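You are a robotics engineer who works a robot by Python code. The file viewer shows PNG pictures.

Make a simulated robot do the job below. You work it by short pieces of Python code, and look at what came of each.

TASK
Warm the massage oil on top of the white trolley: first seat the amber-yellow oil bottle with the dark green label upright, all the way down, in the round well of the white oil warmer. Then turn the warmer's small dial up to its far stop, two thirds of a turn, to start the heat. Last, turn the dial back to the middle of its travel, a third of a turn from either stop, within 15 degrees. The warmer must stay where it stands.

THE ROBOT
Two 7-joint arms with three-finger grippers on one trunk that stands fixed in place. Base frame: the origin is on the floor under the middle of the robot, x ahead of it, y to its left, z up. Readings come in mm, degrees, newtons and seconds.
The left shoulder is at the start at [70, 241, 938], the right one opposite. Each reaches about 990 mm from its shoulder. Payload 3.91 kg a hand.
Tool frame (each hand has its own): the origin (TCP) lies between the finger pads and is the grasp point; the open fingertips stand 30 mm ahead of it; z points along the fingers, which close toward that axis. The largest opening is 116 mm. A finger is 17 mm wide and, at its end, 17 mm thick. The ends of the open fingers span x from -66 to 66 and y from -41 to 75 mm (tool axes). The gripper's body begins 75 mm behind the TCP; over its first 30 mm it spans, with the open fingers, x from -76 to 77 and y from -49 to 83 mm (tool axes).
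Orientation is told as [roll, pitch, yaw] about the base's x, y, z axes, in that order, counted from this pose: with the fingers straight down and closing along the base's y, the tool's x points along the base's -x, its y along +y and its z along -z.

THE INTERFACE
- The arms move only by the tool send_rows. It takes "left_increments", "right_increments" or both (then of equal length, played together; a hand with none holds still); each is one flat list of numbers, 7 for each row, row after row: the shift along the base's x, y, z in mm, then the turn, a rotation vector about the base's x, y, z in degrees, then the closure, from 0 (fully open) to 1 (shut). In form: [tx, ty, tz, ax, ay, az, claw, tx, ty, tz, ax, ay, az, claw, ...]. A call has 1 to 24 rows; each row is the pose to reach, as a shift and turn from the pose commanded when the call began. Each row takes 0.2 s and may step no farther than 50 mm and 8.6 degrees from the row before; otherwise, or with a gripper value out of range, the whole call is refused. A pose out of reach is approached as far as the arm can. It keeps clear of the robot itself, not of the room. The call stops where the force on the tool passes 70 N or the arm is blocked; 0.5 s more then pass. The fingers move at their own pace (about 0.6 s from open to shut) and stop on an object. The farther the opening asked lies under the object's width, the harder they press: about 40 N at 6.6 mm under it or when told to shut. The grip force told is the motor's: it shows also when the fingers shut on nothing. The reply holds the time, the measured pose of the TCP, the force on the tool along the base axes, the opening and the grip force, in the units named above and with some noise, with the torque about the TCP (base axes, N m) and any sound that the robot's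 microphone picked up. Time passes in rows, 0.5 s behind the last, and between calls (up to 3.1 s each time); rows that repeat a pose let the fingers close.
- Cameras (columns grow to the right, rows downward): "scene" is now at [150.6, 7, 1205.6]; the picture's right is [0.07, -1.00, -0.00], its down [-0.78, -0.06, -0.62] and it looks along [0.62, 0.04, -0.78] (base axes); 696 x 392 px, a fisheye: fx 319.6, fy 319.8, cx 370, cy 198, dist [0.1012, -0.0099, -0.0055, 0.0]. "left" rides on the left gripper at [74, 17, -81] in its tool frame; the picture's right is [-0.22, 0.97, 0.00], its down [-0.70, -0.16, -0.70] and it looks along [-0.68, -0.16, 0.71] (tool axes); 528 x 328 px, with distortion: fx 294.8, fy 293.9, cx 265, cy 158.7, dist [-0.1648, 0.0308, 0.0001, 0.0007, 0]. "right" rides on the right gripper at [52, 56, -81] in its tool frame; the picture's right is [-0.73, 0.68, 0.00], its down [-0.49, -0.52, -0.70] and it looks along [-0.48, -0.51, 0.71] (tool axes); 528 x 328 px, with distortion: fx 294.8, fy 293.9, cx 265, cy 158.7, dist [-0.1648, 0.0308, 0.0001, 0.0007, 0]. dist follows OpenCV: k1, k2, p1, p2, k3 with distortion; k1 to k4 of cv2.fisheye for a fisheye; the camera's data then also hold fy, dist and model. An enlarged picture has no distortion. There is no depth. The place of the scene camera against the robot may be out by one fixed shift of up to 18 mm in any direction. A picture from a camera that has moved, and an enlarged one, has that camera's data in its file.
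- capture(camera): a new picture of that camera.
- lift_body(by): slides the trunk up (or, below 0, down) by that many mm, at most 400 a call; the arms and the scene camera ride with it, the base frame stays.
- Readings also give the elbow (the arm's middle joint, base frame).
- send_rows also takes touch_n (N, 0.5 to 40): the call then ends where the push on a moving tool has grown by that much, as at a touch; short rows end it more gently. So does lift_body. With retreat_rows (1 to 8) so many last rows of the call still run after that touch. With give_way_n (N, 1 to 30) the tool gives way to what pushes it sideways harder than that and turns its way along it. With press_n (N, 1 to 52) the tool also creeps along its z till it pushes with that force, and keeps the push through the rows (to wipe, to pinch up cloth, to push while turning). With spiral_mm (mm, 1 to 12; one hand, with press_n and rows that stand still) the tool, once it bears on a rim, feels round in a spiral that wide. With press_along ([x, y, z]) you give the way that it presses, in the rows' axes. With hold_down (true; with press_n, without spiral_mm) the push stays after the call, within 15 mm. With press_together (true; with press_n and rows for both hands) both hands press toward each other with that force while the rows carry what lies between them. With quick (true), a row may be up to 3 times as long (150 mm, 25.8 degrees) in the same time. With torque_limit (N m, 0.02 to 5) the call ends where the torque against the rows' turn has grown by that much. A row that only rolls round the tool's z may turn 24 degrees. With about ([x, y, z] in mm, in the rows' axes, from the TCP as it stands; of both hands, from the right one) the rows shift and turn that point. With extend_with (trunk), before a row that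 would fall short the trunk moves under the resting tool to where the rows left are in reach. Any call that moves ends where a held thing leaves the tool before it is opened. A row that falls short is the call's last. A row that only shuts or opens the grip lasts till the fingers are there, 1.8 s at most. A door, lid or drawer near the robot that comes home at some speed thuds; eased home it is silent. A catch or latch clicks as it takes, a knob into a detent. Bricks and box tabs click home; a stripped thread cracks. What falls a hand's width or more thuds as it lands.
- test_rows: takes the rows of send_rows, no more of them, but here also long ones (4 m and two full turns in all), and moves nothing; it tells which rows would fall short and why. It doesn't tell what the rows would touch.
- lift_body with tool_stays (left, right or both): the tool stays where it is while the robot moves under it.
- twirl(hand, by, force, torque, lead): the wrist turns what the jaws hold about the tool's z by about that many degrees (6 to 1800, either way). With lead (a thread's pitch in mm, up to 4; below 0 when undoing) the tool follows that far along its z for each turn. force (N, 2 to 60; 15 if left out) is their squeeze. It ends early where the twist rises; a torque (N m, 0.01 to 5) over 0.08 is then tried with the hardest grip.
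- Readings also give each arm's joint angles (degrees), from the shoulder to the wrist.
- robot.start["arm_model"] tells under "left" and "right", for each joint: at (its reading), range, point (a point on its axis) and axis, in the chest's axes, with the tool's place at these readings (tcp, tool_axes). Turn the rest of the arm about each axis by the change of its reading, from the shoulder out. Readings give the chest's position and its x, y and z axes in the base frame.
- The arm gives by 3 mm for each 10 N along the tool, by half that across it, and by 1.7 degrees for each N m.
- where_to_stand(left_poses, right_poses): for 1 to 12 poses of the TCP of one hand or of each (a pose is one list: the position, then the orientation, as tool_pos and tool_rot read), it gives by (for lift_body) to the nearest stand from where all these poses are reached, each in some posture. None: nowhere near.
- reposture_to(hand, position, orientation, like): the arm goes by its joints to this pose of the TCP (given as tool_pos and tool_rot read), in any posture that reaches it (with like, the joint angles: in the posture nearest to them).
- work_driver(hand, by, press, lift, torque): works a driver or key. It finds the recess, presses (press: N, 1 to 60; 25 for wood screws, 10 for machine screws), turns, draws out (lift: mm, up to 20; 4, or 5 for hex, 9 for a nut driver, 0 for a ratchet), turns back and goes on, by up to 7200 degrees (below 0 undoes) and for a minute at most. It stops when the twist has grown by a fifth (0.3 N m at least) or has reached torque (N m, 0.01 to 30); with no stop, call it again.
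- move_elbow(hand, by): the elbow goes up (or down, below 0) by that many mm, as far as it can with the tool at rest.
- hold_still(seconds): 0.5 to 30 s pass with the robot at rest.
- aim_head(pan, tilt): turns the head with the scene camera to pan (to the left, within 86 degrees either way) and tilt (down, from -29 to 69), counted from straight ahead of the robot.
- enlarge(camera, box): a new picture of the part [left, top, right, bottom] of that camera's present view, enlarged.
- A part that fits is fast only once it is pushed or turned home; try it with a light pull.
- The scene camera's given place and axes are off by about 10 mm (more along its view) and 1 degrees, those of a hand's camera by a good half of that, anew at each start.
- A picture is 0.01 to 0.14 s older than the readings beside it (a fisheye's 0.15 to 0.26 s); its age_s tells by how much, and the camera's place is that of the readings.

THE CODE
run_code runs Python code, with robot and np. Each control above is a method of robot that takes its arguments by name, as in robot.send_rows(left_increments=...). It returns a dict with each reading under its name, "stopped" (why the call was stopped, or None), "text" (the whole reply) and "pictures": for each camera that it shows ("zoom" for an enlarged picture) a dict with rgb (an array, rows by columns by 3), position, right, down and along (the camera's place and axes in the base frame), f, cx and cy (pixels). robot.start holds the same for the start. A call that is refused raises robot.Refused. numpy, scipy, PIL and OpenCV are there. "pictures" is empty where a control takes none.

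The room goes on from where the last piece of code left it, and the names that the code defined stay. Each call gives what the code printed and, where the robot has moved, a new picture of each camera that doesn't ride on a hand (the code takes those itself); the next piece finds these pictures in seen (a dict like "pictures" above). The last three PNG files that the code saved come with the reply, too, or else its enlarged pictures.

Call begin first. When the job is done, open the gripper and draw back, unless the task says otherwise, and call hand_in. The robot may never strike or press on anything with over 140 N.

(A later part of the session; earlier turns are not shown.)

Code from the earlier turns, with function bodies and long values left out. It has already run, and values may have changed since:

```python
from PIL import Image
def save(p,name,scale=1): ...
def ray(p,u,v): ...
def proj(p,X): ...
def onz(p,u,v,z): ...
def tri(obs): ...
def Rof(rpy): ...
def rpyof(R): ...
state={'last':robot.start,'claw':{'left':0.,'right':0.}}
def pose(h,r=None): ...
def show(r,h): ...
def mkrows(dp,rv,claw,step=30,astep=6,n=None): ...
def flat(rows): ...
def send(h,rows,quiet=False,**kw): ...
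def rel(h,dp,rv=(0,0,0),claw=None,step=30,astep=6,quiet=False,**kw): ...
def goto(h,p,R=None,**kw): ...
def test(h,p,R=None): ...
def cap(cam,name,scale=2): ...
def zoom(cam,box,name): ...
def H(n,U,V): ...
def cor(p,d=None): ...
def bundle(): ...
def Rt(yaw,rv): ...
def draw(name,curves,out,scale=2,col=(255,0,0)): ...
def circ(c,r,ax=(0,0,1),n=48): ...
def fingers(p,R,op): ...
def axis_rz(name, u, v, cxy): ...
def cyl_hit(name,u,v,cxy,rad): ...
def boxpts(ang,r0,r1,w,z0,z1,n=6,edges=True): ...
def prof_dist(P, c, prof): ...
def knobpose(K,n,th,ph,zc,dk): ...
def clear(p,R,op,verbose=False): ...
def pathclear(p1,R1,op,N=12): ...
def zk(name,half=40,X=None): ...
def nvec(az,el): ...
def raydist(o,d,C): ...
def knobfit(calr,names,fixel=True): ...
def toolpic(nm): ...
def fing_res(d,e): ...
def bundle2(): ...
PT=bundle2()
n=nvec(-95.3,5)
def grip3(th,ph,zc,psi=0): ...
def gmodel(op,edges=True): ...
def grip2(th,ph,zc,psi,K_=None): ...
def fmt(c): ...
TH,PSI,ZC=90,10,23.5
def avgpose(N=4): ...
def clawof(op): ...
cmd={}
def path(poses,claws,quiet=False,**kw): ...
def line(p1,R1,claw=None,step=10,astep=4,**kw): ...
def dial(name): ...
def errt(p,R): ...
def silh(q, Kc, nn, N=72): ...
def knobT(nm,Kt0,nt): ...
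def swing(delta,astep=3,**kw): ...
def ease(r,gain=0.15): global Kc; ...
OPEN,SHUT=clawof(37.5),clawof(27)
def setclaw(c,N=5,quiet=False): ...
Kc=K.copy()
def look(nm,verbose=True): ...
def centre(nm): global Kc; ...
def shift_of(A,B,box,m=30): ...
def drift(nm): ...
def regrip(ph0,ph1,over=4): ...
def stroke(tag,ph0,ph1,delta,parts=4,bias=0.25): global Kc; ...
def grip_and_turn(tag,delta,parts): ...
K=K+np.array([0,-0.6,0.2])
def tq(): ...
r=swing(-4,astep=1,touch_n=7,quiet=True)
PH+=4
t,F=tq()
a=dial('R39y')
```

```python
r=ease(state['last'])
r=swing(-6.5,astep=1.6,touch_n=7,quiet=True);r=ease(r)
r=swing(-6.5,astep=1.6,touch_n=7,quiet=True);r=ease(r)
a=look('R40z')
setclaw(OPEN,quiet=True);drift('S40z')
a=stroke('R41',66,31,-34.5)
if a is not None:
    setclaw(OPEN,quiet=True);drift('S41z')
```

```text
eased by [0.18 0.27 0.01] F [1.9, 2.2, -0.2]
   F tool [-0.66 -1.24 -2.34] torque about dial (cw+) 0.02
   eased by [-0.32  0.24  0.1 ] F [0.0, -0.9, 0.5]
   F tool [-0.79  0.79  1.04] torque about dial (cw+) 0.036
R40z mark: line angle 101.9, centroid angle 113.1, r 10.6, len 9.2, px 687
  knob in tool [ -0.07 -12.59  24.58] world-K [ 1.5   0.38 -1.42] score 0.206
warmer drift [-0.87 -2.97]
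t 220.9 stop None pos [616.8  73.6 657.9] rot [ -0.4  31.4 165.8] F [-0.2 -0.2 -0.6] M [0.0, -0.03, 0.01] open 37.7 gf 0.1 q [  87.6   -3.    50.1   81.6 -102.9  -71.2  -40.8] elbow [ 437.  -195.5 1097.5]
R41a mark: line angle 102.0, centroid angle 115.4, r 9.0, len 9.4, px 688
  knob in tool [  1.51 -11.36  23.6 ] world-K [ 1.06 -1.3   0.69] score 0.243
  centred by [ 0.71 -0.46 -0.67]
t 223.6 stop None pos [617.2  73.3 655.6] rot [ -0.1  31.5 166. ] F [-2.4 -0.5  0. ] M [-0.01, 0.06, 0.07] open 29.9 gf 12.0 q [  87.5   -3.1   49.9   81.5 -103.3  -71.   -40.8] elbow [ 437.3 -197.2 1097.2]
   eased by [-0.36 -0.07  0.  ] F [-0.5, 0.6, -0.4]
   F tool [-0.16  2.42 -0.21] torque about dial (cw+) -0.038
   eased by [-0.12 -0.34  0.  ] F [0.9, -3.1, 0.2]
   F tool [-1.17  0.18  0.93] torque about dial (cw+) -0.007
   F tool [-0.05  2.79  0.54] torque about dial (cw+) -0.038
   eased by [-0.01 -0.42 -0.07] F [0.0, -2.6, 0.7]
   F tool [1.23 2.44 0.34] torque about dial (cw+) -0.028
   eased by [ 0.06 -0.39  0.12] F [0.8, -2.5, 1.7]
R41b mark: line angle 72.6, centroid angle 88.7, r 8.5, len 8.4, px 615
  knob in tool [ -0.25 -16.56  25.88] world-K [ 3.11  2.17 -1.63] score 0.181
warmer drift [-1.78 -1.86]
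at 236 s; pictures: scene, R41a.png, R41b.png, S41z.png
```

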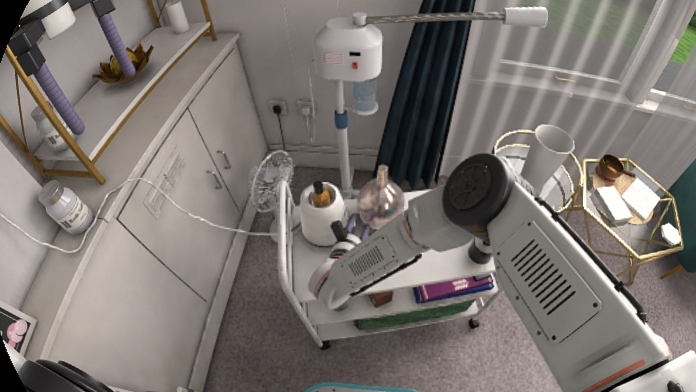

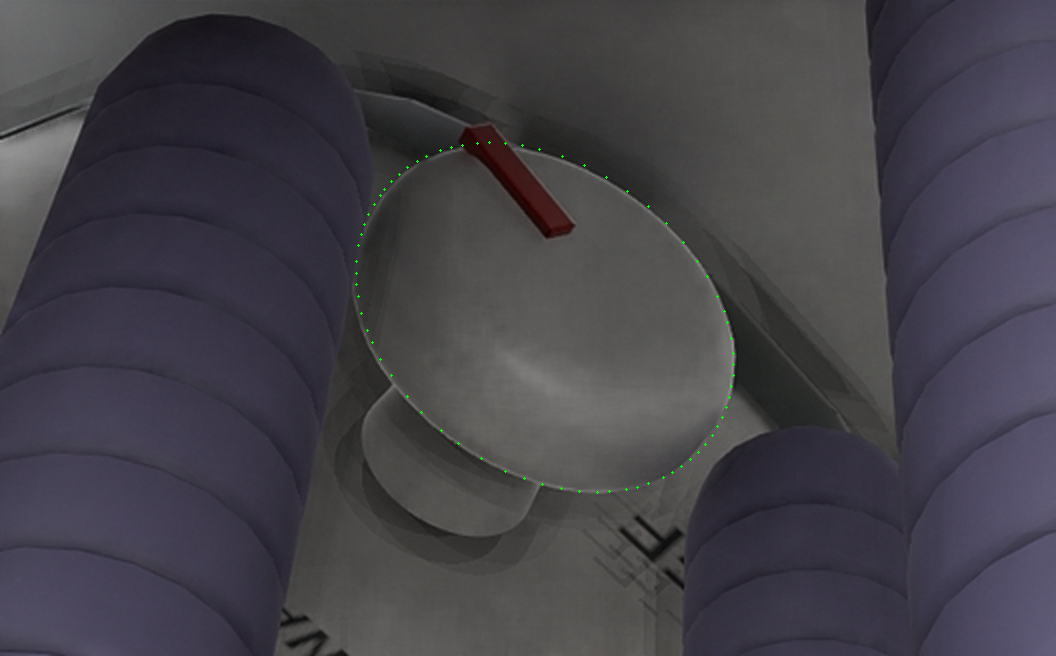

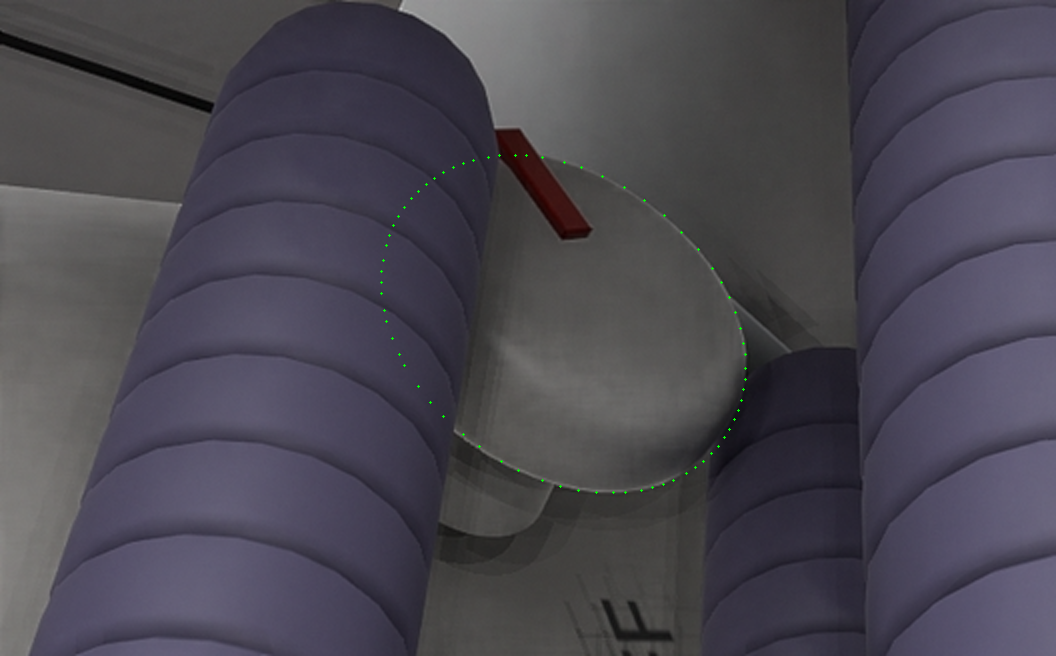

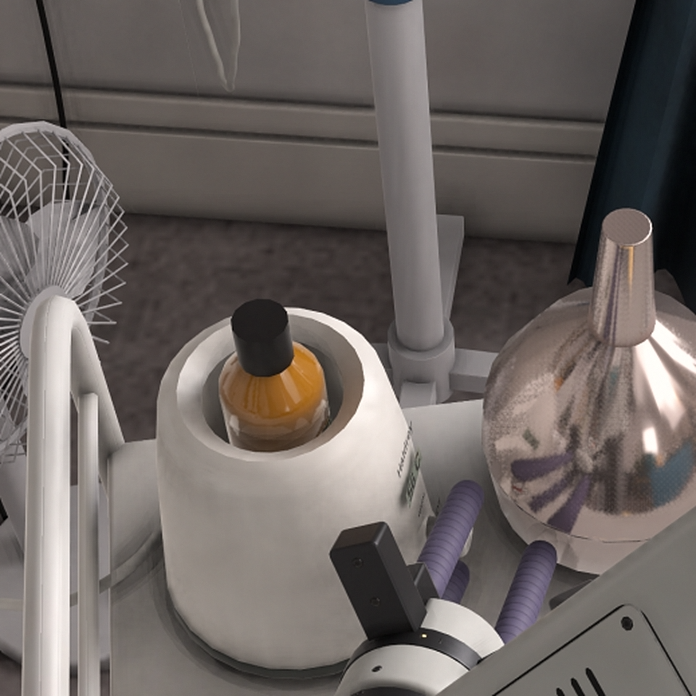

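```python
def ease(r,gain=0.15):
    global Kc
    F=np.array(r['right_ft_force'])
    if np.linalg.norm(F)<1.8: return r
    d=np.clip(F*gain,-1,1);d=d-n*max(0,d@n);Kc=Kc+d
    r=path([(cmd['p']+d,cmd['R'])]*3,[state['claw']['right']]*3,quiet=True)
    print('   eased by',d,'F',r['right_ft_force']);return r
TGT=np.array([1.0,-11.2,23.0])
a_,b_,_=grip2(TH,65.5,ZC,PSI)
r=line(a_,b_,step=1.5,touch_n=3)
a=stroke('R42',65.5,35,-26,parts=3)
if a is not None:
    setclaw(OPEN,quiet=True);drift('S42z')
```

```text
t 236.6 stop None pos [607.8  73.3 645.1] rot [ -9.5  65.3 162.3] F [ 0.3 -0.4 -0.1] M [-0.01, -0.01, 0.0] open 37.2 gf 0.0 q [  78.8  -11.9   37.    80.7 -127.   -98.3   -2.4] elbow [ 415.5 -143.7 1048.6]
t 240.8 stop None pos [615.3  75.4 655.5] rot [ -1.   35.5 165.9] F [-0.1 -0.1 -0.2] M [-0.01, -0.02, 0.04] open 37.2 gf 0.1 q [  87.2   -4.8   47.3   82.1 -107.8  -71.8  -34.9] elbow [ 435.  -186.  1102.8]
R42a mark: line angle 71.7, centroid angle 79.5, r 7.9, len 9.1, px 852
  knob in tool [  1.71 -13.    23.88] world-K [1.72 0.23 0.69] score 0.219
  centred by [ 1.48  1.49 -0.27]
t 243.3 stop None pos [618.   74.9 654.3] rot [ -1.1  35.4 165.8] F [ 0.2 -0.3 -0.2] M [0.0, -0.01, -0.07] open 29.5 gf 8.7 q [  87.1   -5.    47.4   81.5 -107.5  -71.7  -35.2] elbow [ 435.  -186.2 1100.3]
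   F tool [-1.99 -2.    0.82] torque about dial (cw+) -0.019
   eased by [-0.06  0.33 -0.28] F [1.1, -4.8, 1.0]
   F tool [ 1.75  2.07 -0.03] torque about dial (cw+) -0.016
   eased by [0.12 0.   0.16] F [0.7, 0.0, 0.8]
   F tool [ 1.39 -0.7  -0.08] torque about dial (cw+) -0.024
R42b mark: line angle 46.6, centroid angle 48.3, r 7.6, len 8.5, px 779
  knob in tool [  0.06 -12.44  24.65] world-K [ 2.65  1.73 -0.96] score 0.195
warmer drift [-1.   -1.01]
at 252 s; pictures: scene, R42a.png, R42b.png, S42z.png
```

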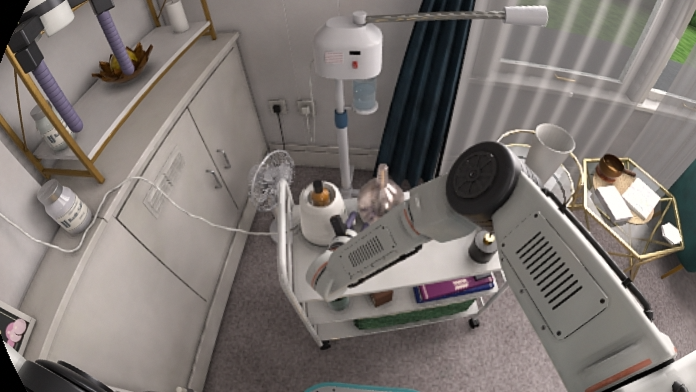

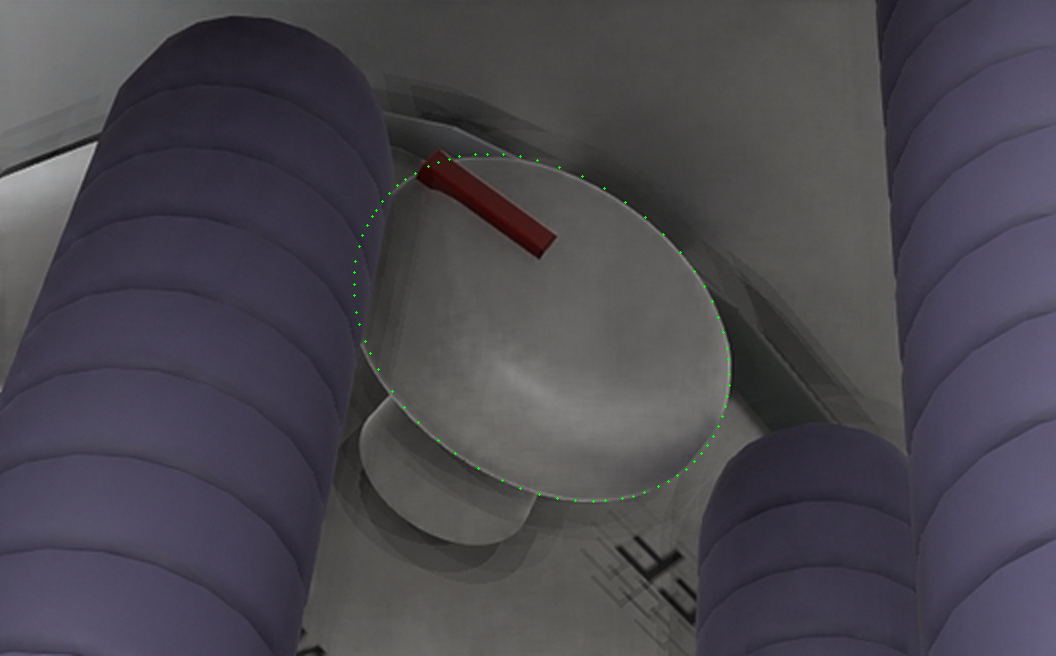

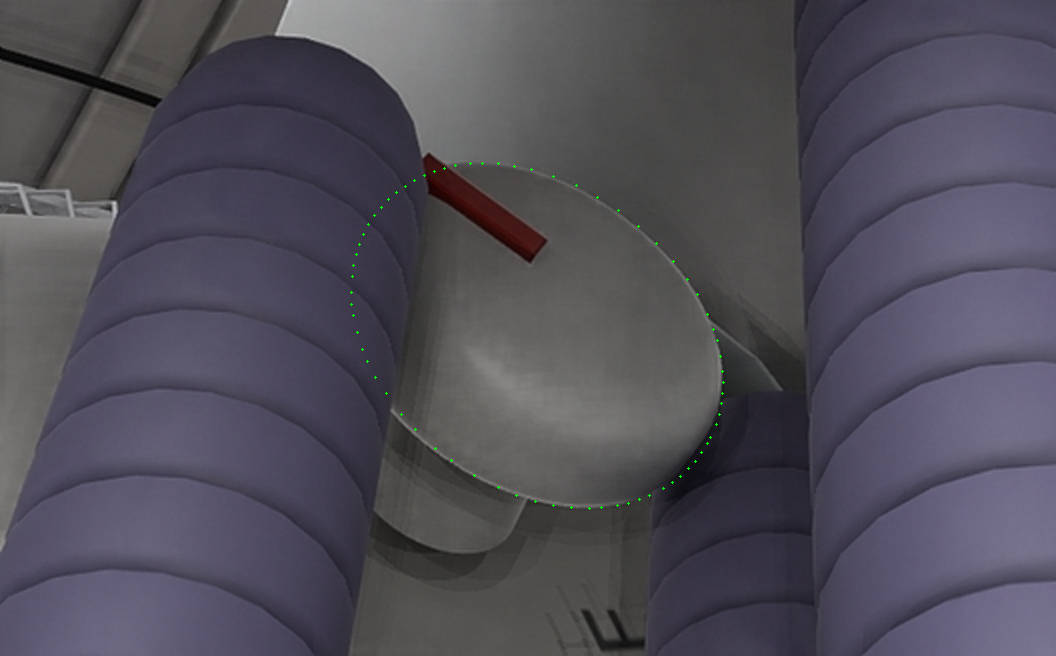

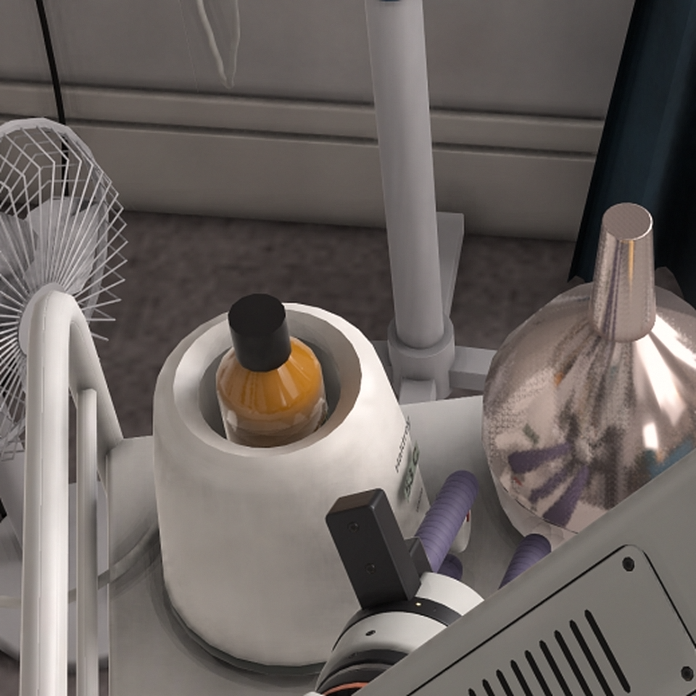

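```python
K=K+np.array([1.3,1.2,-0.2])
a=stroke('R43',61,36,-24,parts=3)
if a is not None:
    setclaw(OPEN,quiet=True);drift('S43z')
    a=stroke('R44',60,37,-(a-0.5),parts=3)
    if a is not None:
        setclaw(OPEN,quiet=True);drift('S44z');look('R45z')
```

```text
t 256.5 stop None pos [617.5  74.9 655.2] rot [ -1.4  36.5 165.6] F [ 1.   0.3 -0.4] M [0.0, 0.03, -0.02] open 37.4 gf 0.0 q [  88.2   -5.1   46.9   82.9 -108.   -72.3  -33.3] elbow [ 433.8 -185.4 1100.2]
R43a mark: line angle 43.7, centroid angle 54.7, r 7.6, len 9.6, px 969
  knob in tool [  0.7  -13.33  23.17] world-K [0.58 0.84 0.7 ] score 0.229
  centred by [ 0.33  1.98 -0.27]
t 259.2 stop None pos [617.2  77.7 654. ] rot [ -1.3  36.5 165.8] F [1.4 0.4 0.7] M [-0.01, -0.01, 0.04] open 29.7 gf 12.0 q [  88.    -5.5   46.8   82.3 -107.8  -72.2  -33.7] elbow [ 434.6 -181.4 1104.8]
   F tool [-1.36  2.66  1.2 ] torque about dial (cw+) 0.012
   eased by [-0.07 -0.02 -0.32] F [0.8, -3.3, 0.3]
   F tool [0.69 2.5  0.36] torque about dial (cw+) -0.036
   eased by [ 0.07 -0.01 -0.  ] F [-0.4, -2.6, -0.4]
   F tool [ 0.92 -0.4   0.45] torque about dial (cw+) -0.009
R43b mark: line angle 26.2, centroid angle 39.2, r 6.9, len 7.3, px 658
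  knob in tool [  0.29 -12.81  23.87] world-K [ 0.93  2.3  -0.57] score 0.198
warmer drift [0.08 0.23]
t 270.9 stop None pos [616.4  76.1 654.6] rot [ -1.4  37.3 165.7] F [-0.4 -1.3  0.7] M [0.0, 0.0, 0.0] open 37.6 gf 0.1 q [  88.8   -6.    45.7   83.  -108.2  -72.1  -32. ] elbow [ 435.5 -181.1 1104.6]
R44a mark: line angle 22.5, centroid angle 15.2, r 9.7, len 10.0, px 1095
  knob in tool [  1.54 -13.44  22.18] world-K [0.65 0.91 2.  ] score 0.218
  centred by [0.47 1.93 0.61]
t 273.4 stop None pos [615.5  77.3 654.3] rot [ -1.5  37.7 165.7] F [0.6 0.8 1.2] M [0.03, -0.03, -0.01] open 29.7 gf 12.1 q [  88.8   -6.3   45.6   82.9 -108.4  -72.3  -31.5] elbow [ 437.4 -177.4 1104. ]
   F tool [-0.32  1.49  3.17] torque about dial (cw+) -0.004
   eased by [ 0.27 -0.06 -0.39] F [0.7, -2.9, -1.7]
   F tool [2.02 1.87 0.4 ] torque about dial (cw+) 0.02
   eased by [ 0.2  -0.    0.17] F [0.4, -2.5, 1.6]
   F tool [-1.89 -0.79  1.93] torque about dial (cw+) 0.001
   eased by [ 0.15  0.12 -0.38] F [0.3, 1.3, -2.5]
R44b mark: line angle 0.1, centroid angle 1.4, r 8.1, len 8.1, px 796
  knob in tool [  0.43 -12.67  23.93] world-K [1.78 2.16 0.15] score 0.196
warmer drift [-0.72  0.15]
R45z mark: line angle -2.4, centroid angle -3.9, r 8.9, len 10.0, px 1100
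  knob in tool [  0.37 -13.45  24.67] world-K [ 2.54  2.85 -0.19] score 0.228
at 283 s; pictures: scene, R44b.png, S44z.png, R45z.png
```

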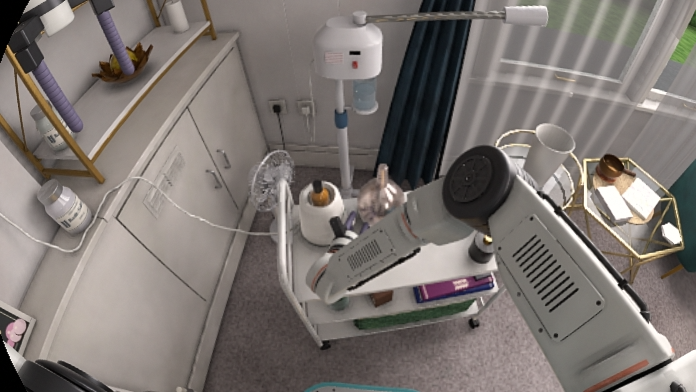

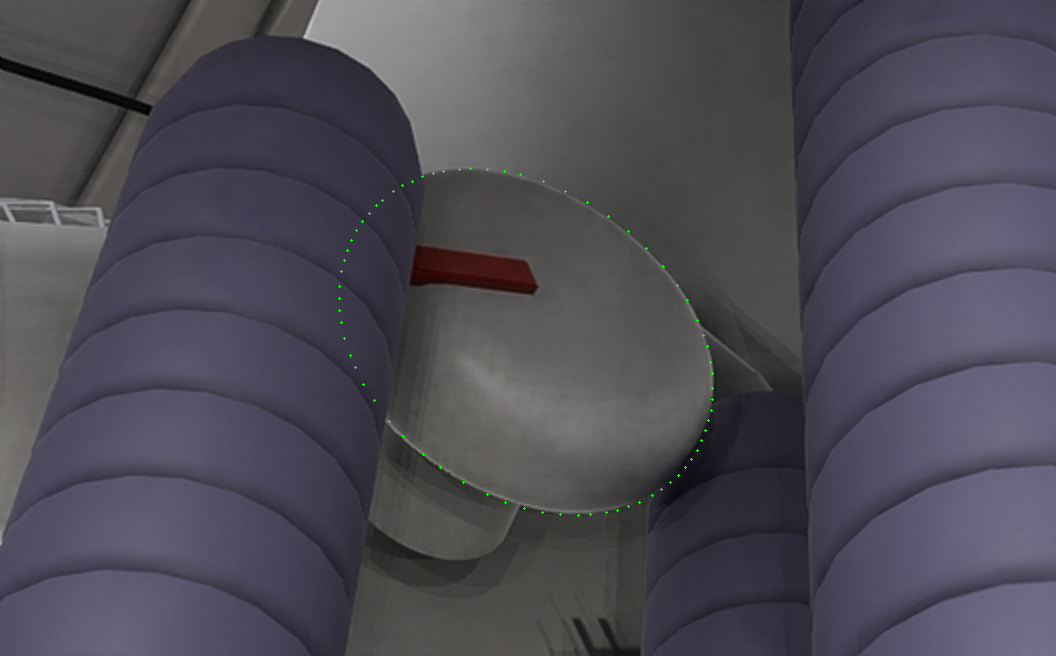

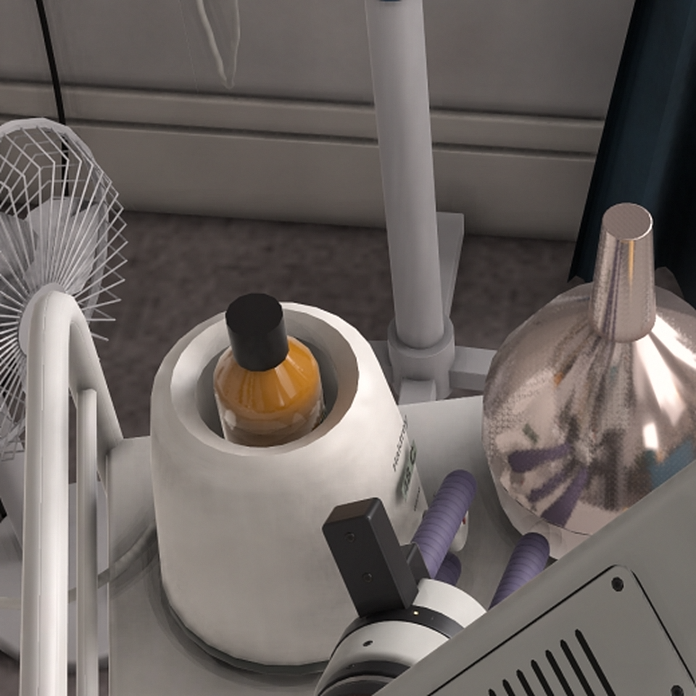

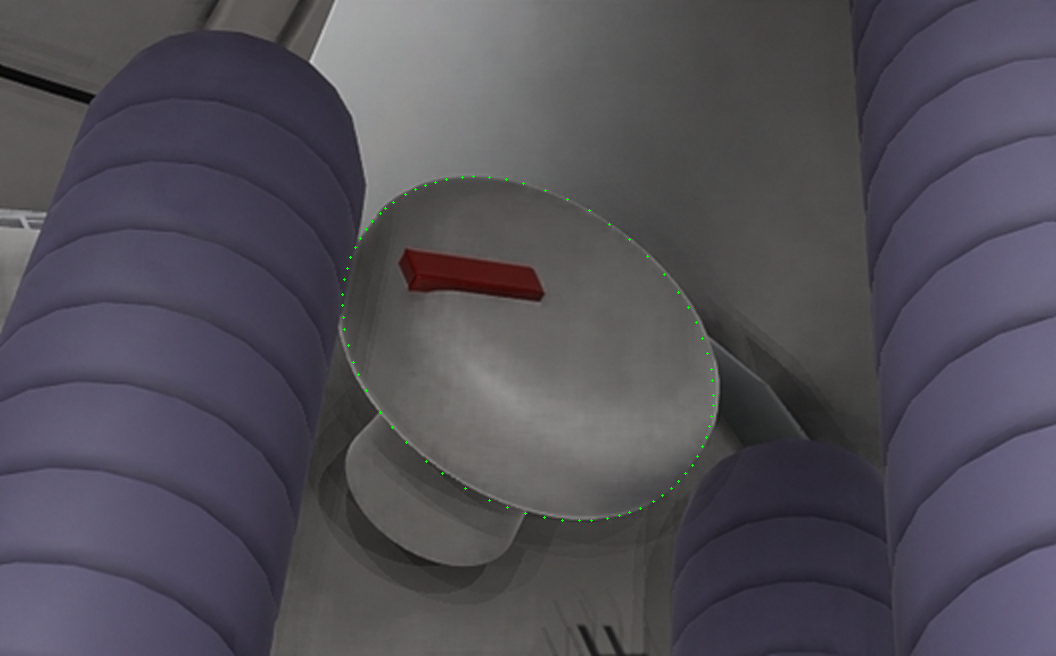

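```python
r=line(cmd['p']-cmd['R'][:,2]*30,cmd['R'],step=4,touch_n=3)
r=line(cmd['p']-cmd['R'][:,2]*50+np.array([0,-10,15]),cmd['R'],step=10,touch_n=5)
print(pathclear(np.array([510,30,850.]),cmd['R'],38))
r=line(np.array([510,30,850.]),cmd['R'],step=25)
Rf=Rof([0,0,125])
print(pathclear(np.array([570,-90,850.]),Rf,116))
test('right',[570,-90,850],Rf)
```

```text
t 284.6 stop None pos [585.2  80.8 660.9] rot [ -9.   62.8 162.3] F [-0.5 -0.3 -0.2] M [0.02, -0.03, 0.02] open 37.7 gf 0.1 q [  81.9  -11.9   39.1   86.5 -122.5 -100.8   -1.2] elbow [ 420.6 -145.5 1063.4]
t 287.6 stop None pos [541.8  75.3 698.5] rot [ -8.9  62.8 162.3] F [ 0.   1.1 -0.6] M [0.01, 0.01, -0.01] open 37.7 gf 0.1 q [  86.   -10.1   42.4   98.1 -115.9 -111.6    5.1] elbow [ 427.3 -154.5 1082.9]
{'table': (70, 'f210'), 'warm': (40, 'f330'), 'diff': (69, 'f90')}
t 289.4 stop None pos [510.8  28.6 849.7] rot [ -9.1  62.6 162.3] F [ 0.  -0.1 -0.3] M [0.04, -0.01, -0.01] open 37.7 gf 0.1 q [ 103.9    0.5   51.8  123.1 -102.2 -121.9    9. ] elbow [ 435.7 -219.6 1204.7]
{'table': (193, 'f210'), 'warm': (117, 'f210'), 'diff': (102, 'f330')}
every row is in reach
at 289 s; pictures: scene
```

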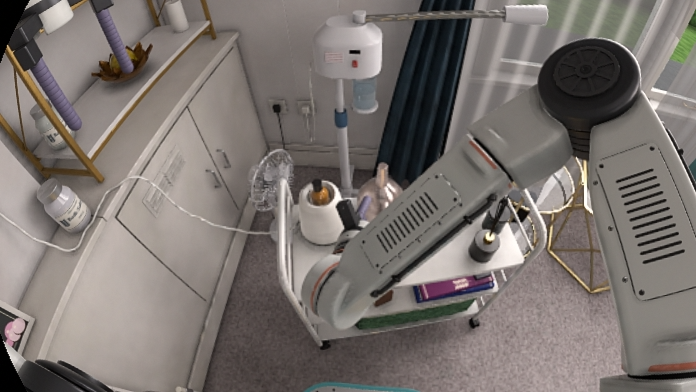

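```python
r=goto('right',[590,-100,870],Rof([0,0,128]),claw=0)
cap('right','R46')
q=zk('R46z',36,X=K+np.array([0,10,25]));dial('R46z')
im=Image.fromarray(np.asarray(q['rgb']).astype(np.uint8)).rotate(180).resize((1056,656),Image.LANCZOS);im.save('R46z.png')
drift('S46z')
```

```text
t 292.3 stop None pos [ 585.5 -100.9  869.5] rot [  0.5  -0.1 128.4] F [-0.3 -1.2 -0.3] M [-0.02, -0.01, 0.04] open 115.5 gf 0.0 q [100.6  34.7  71.5 100.6 -56.3 -91.4 -37.5] elbow [ 389.2 -426.3 1186.9]
R46z mark: line angle 1.8, centroid angle 5.1, r 8.9, len 10.2, px 175
warmer drift [-0.27  0.48]
at 292 s; pictures: scene, R46.png, R46z.png, S46z.png
```

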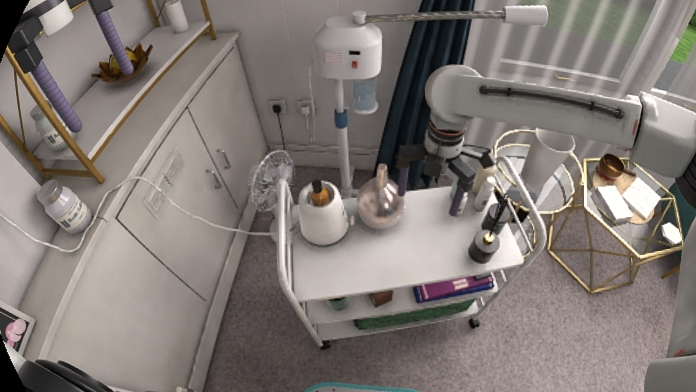

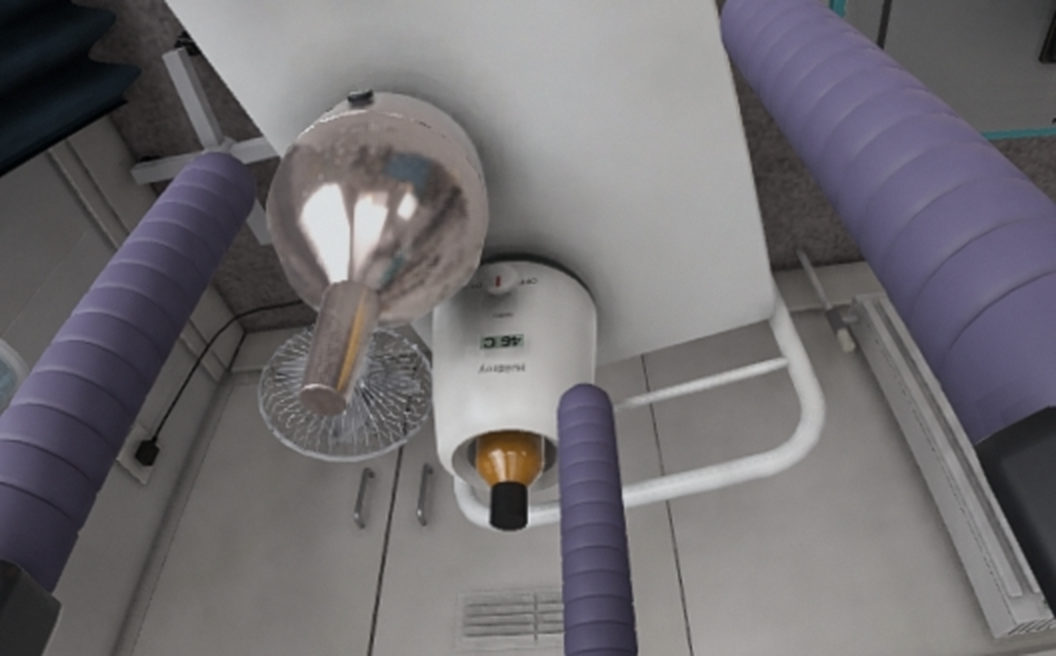

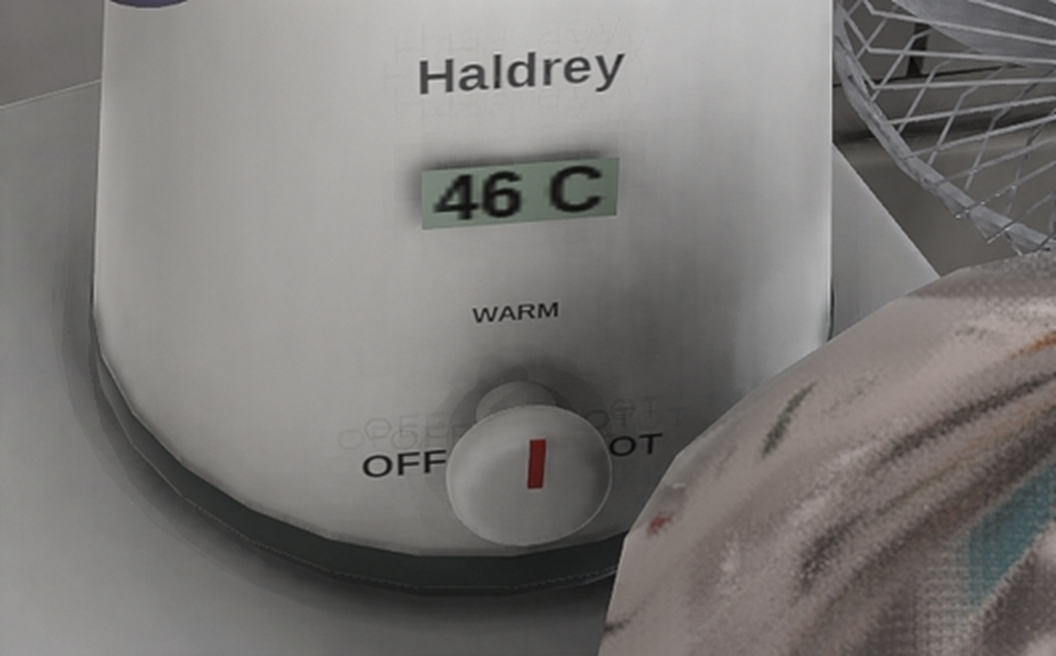

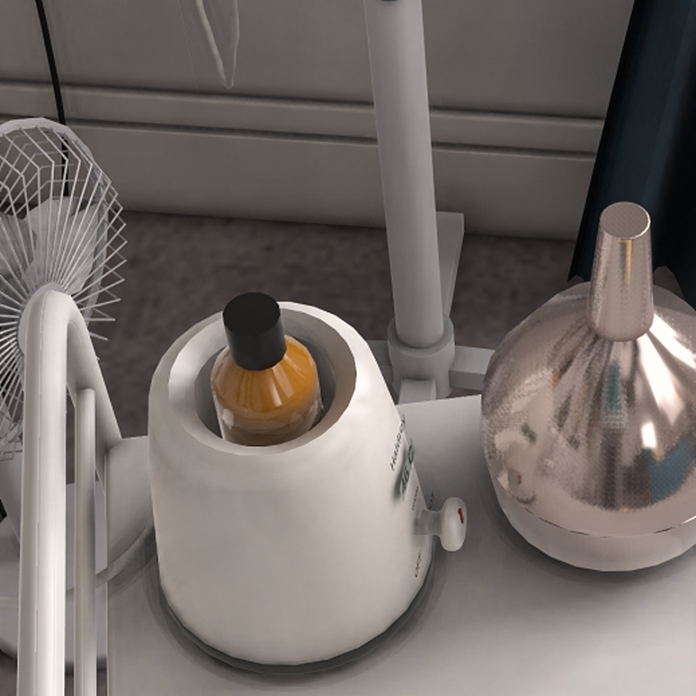

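```python
print('diffuser top now',onz(cor('R46'),*H('R46',324,400)[1:],796),onz(cor('S46z'),625,221,796),'before',PT['diff'])
r=goto('right',[500,-230,1020],Rof([0,0,100]))
r=robot.hold_still(seconds=2);state['last']=r;show(r,'right');show(r,'left')
q=zoom('scene',[270,100,540,370],'S47z')
for k in ('cap2','cap3','cap4','cap5','diff'): print(k,proj(cor('S47z'),PT[k]))
draw('S47z',[circ(PT[k],11,n=16) for k in ('cap2','cap3','cap4','cap5','diff')]+[circ([639,167.3,780.5],12.3,n=16)],'S47z.png',2)
```

```text
diffuser top now [695.35  10.98 796.  ] [694.69  11.29 796.  ] before [694.92  11.35 796.  ]
t 294.4 stop None pos [ 502.7 -226.6 1019.3] rot [-0.5  0.  99.9] F [-0.1  0.  -0.3] M [-0.01, 0.02, -0.01] open 115.5 gf 0.0 q [ 125.1   57.8   66.5  119.   -38.1 -105.3   -9.7] elbow [ 261.8 -535.8 1253.6]
t 296.4 stop None pos [ 503.  -226.3 1019.2] rot [-0.1  0.3 99.9] F [ 0.6 -0.1  0.9] M [-0.01, 0.02, 0.01] open 115.5 gf 0.0 q [ 125.2   57.4   66.3  118.8  -37.8 -105.6   -9.5] elbow [ 258.8 -538.2 1251.7]
t 296.4 stop None pos [ 422.2  389.6 1220.6] rot [0.  0.2 0. ] F [-0.2 -0.5 -0.6] M [-0.01, -0.01, 0.01] open 115.7 gf 0.0 q [ 164.7   70.9   52.   109.8    6.  -152.3  102. ] elbow [ 125.5  583.1 1268.1]
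cap2 [[463.24 229.89]]
cap3 [[465.13 186.57]]
cap4 [[532.88 200.73]]
cap5 [[535.23 152.36]]
diff [[277.84 172.27]]
at 296 s; pictures: scene, S47z.png
```

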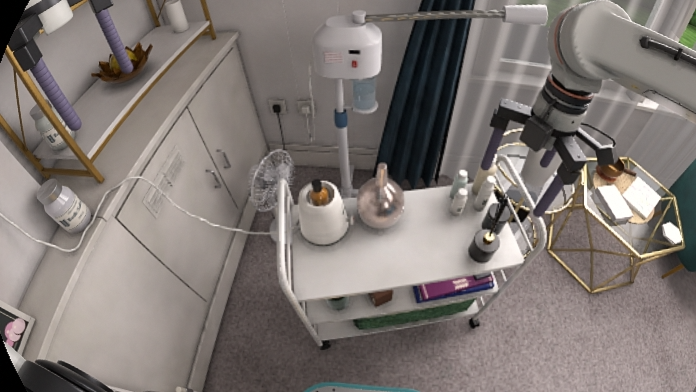

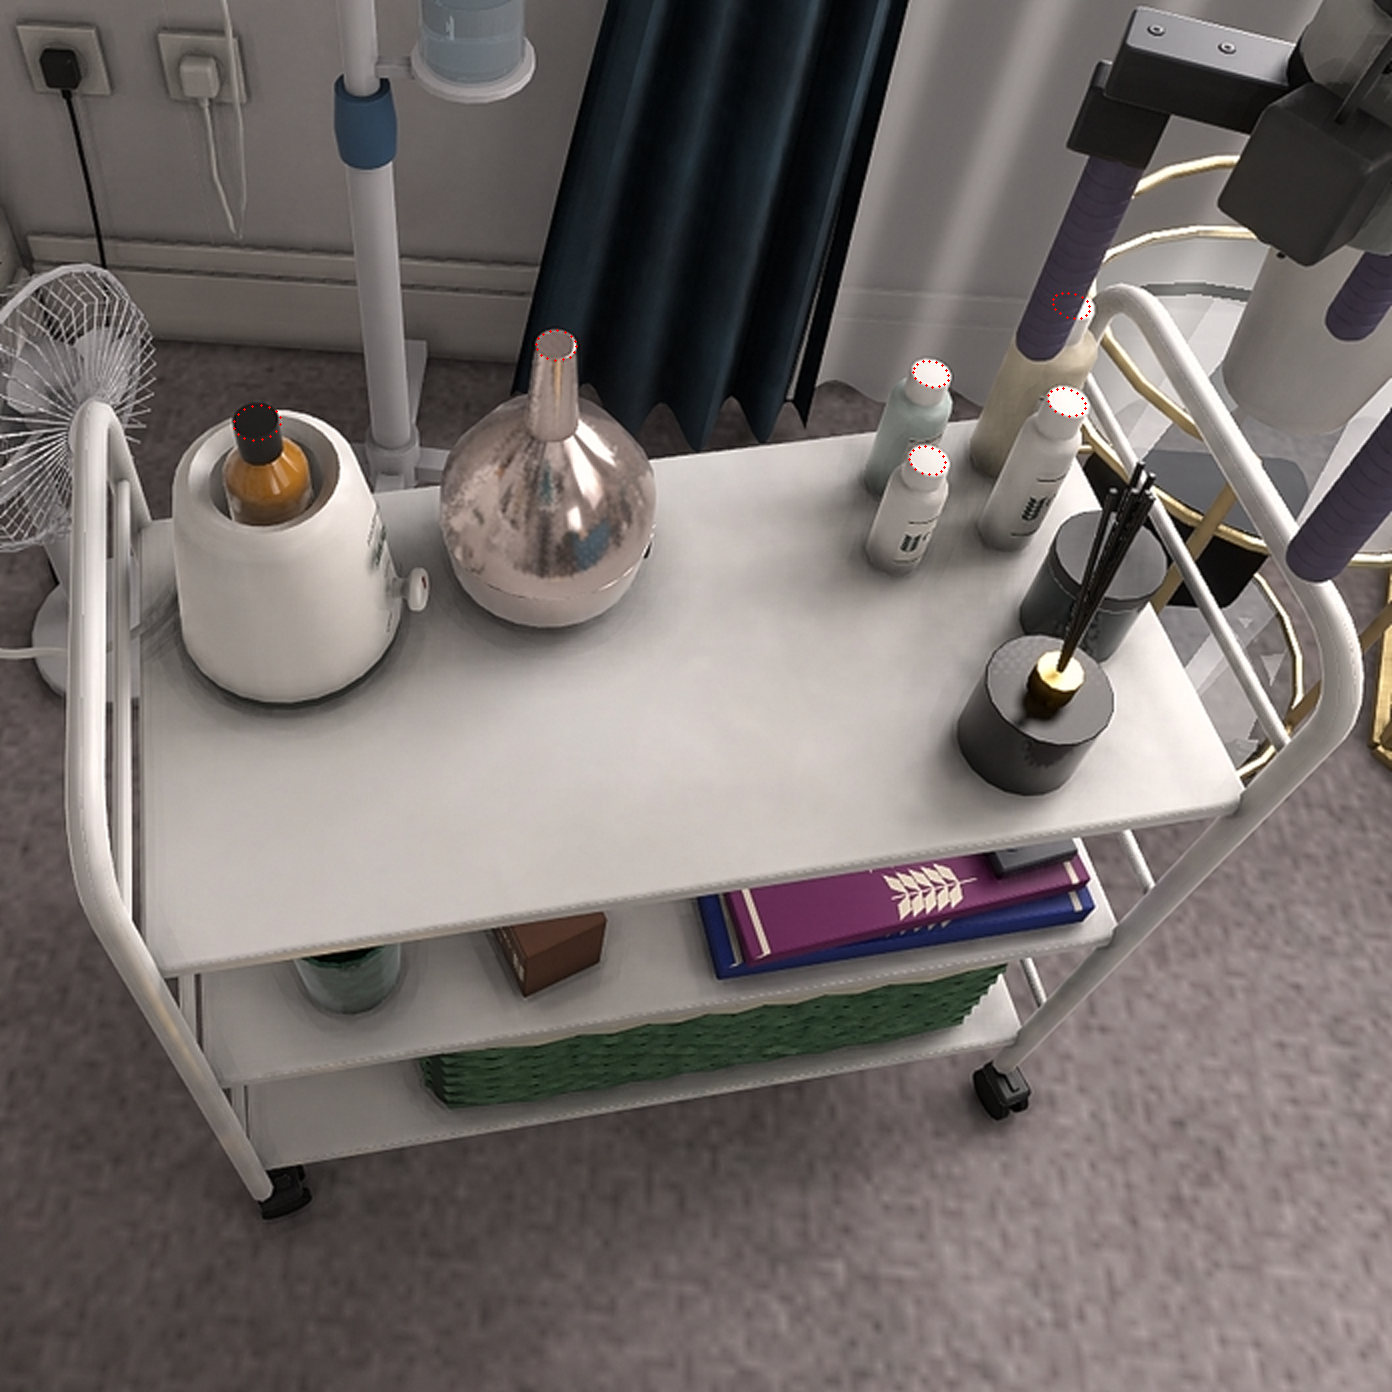

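Request:
hand_in()

```text
Handed in.
```

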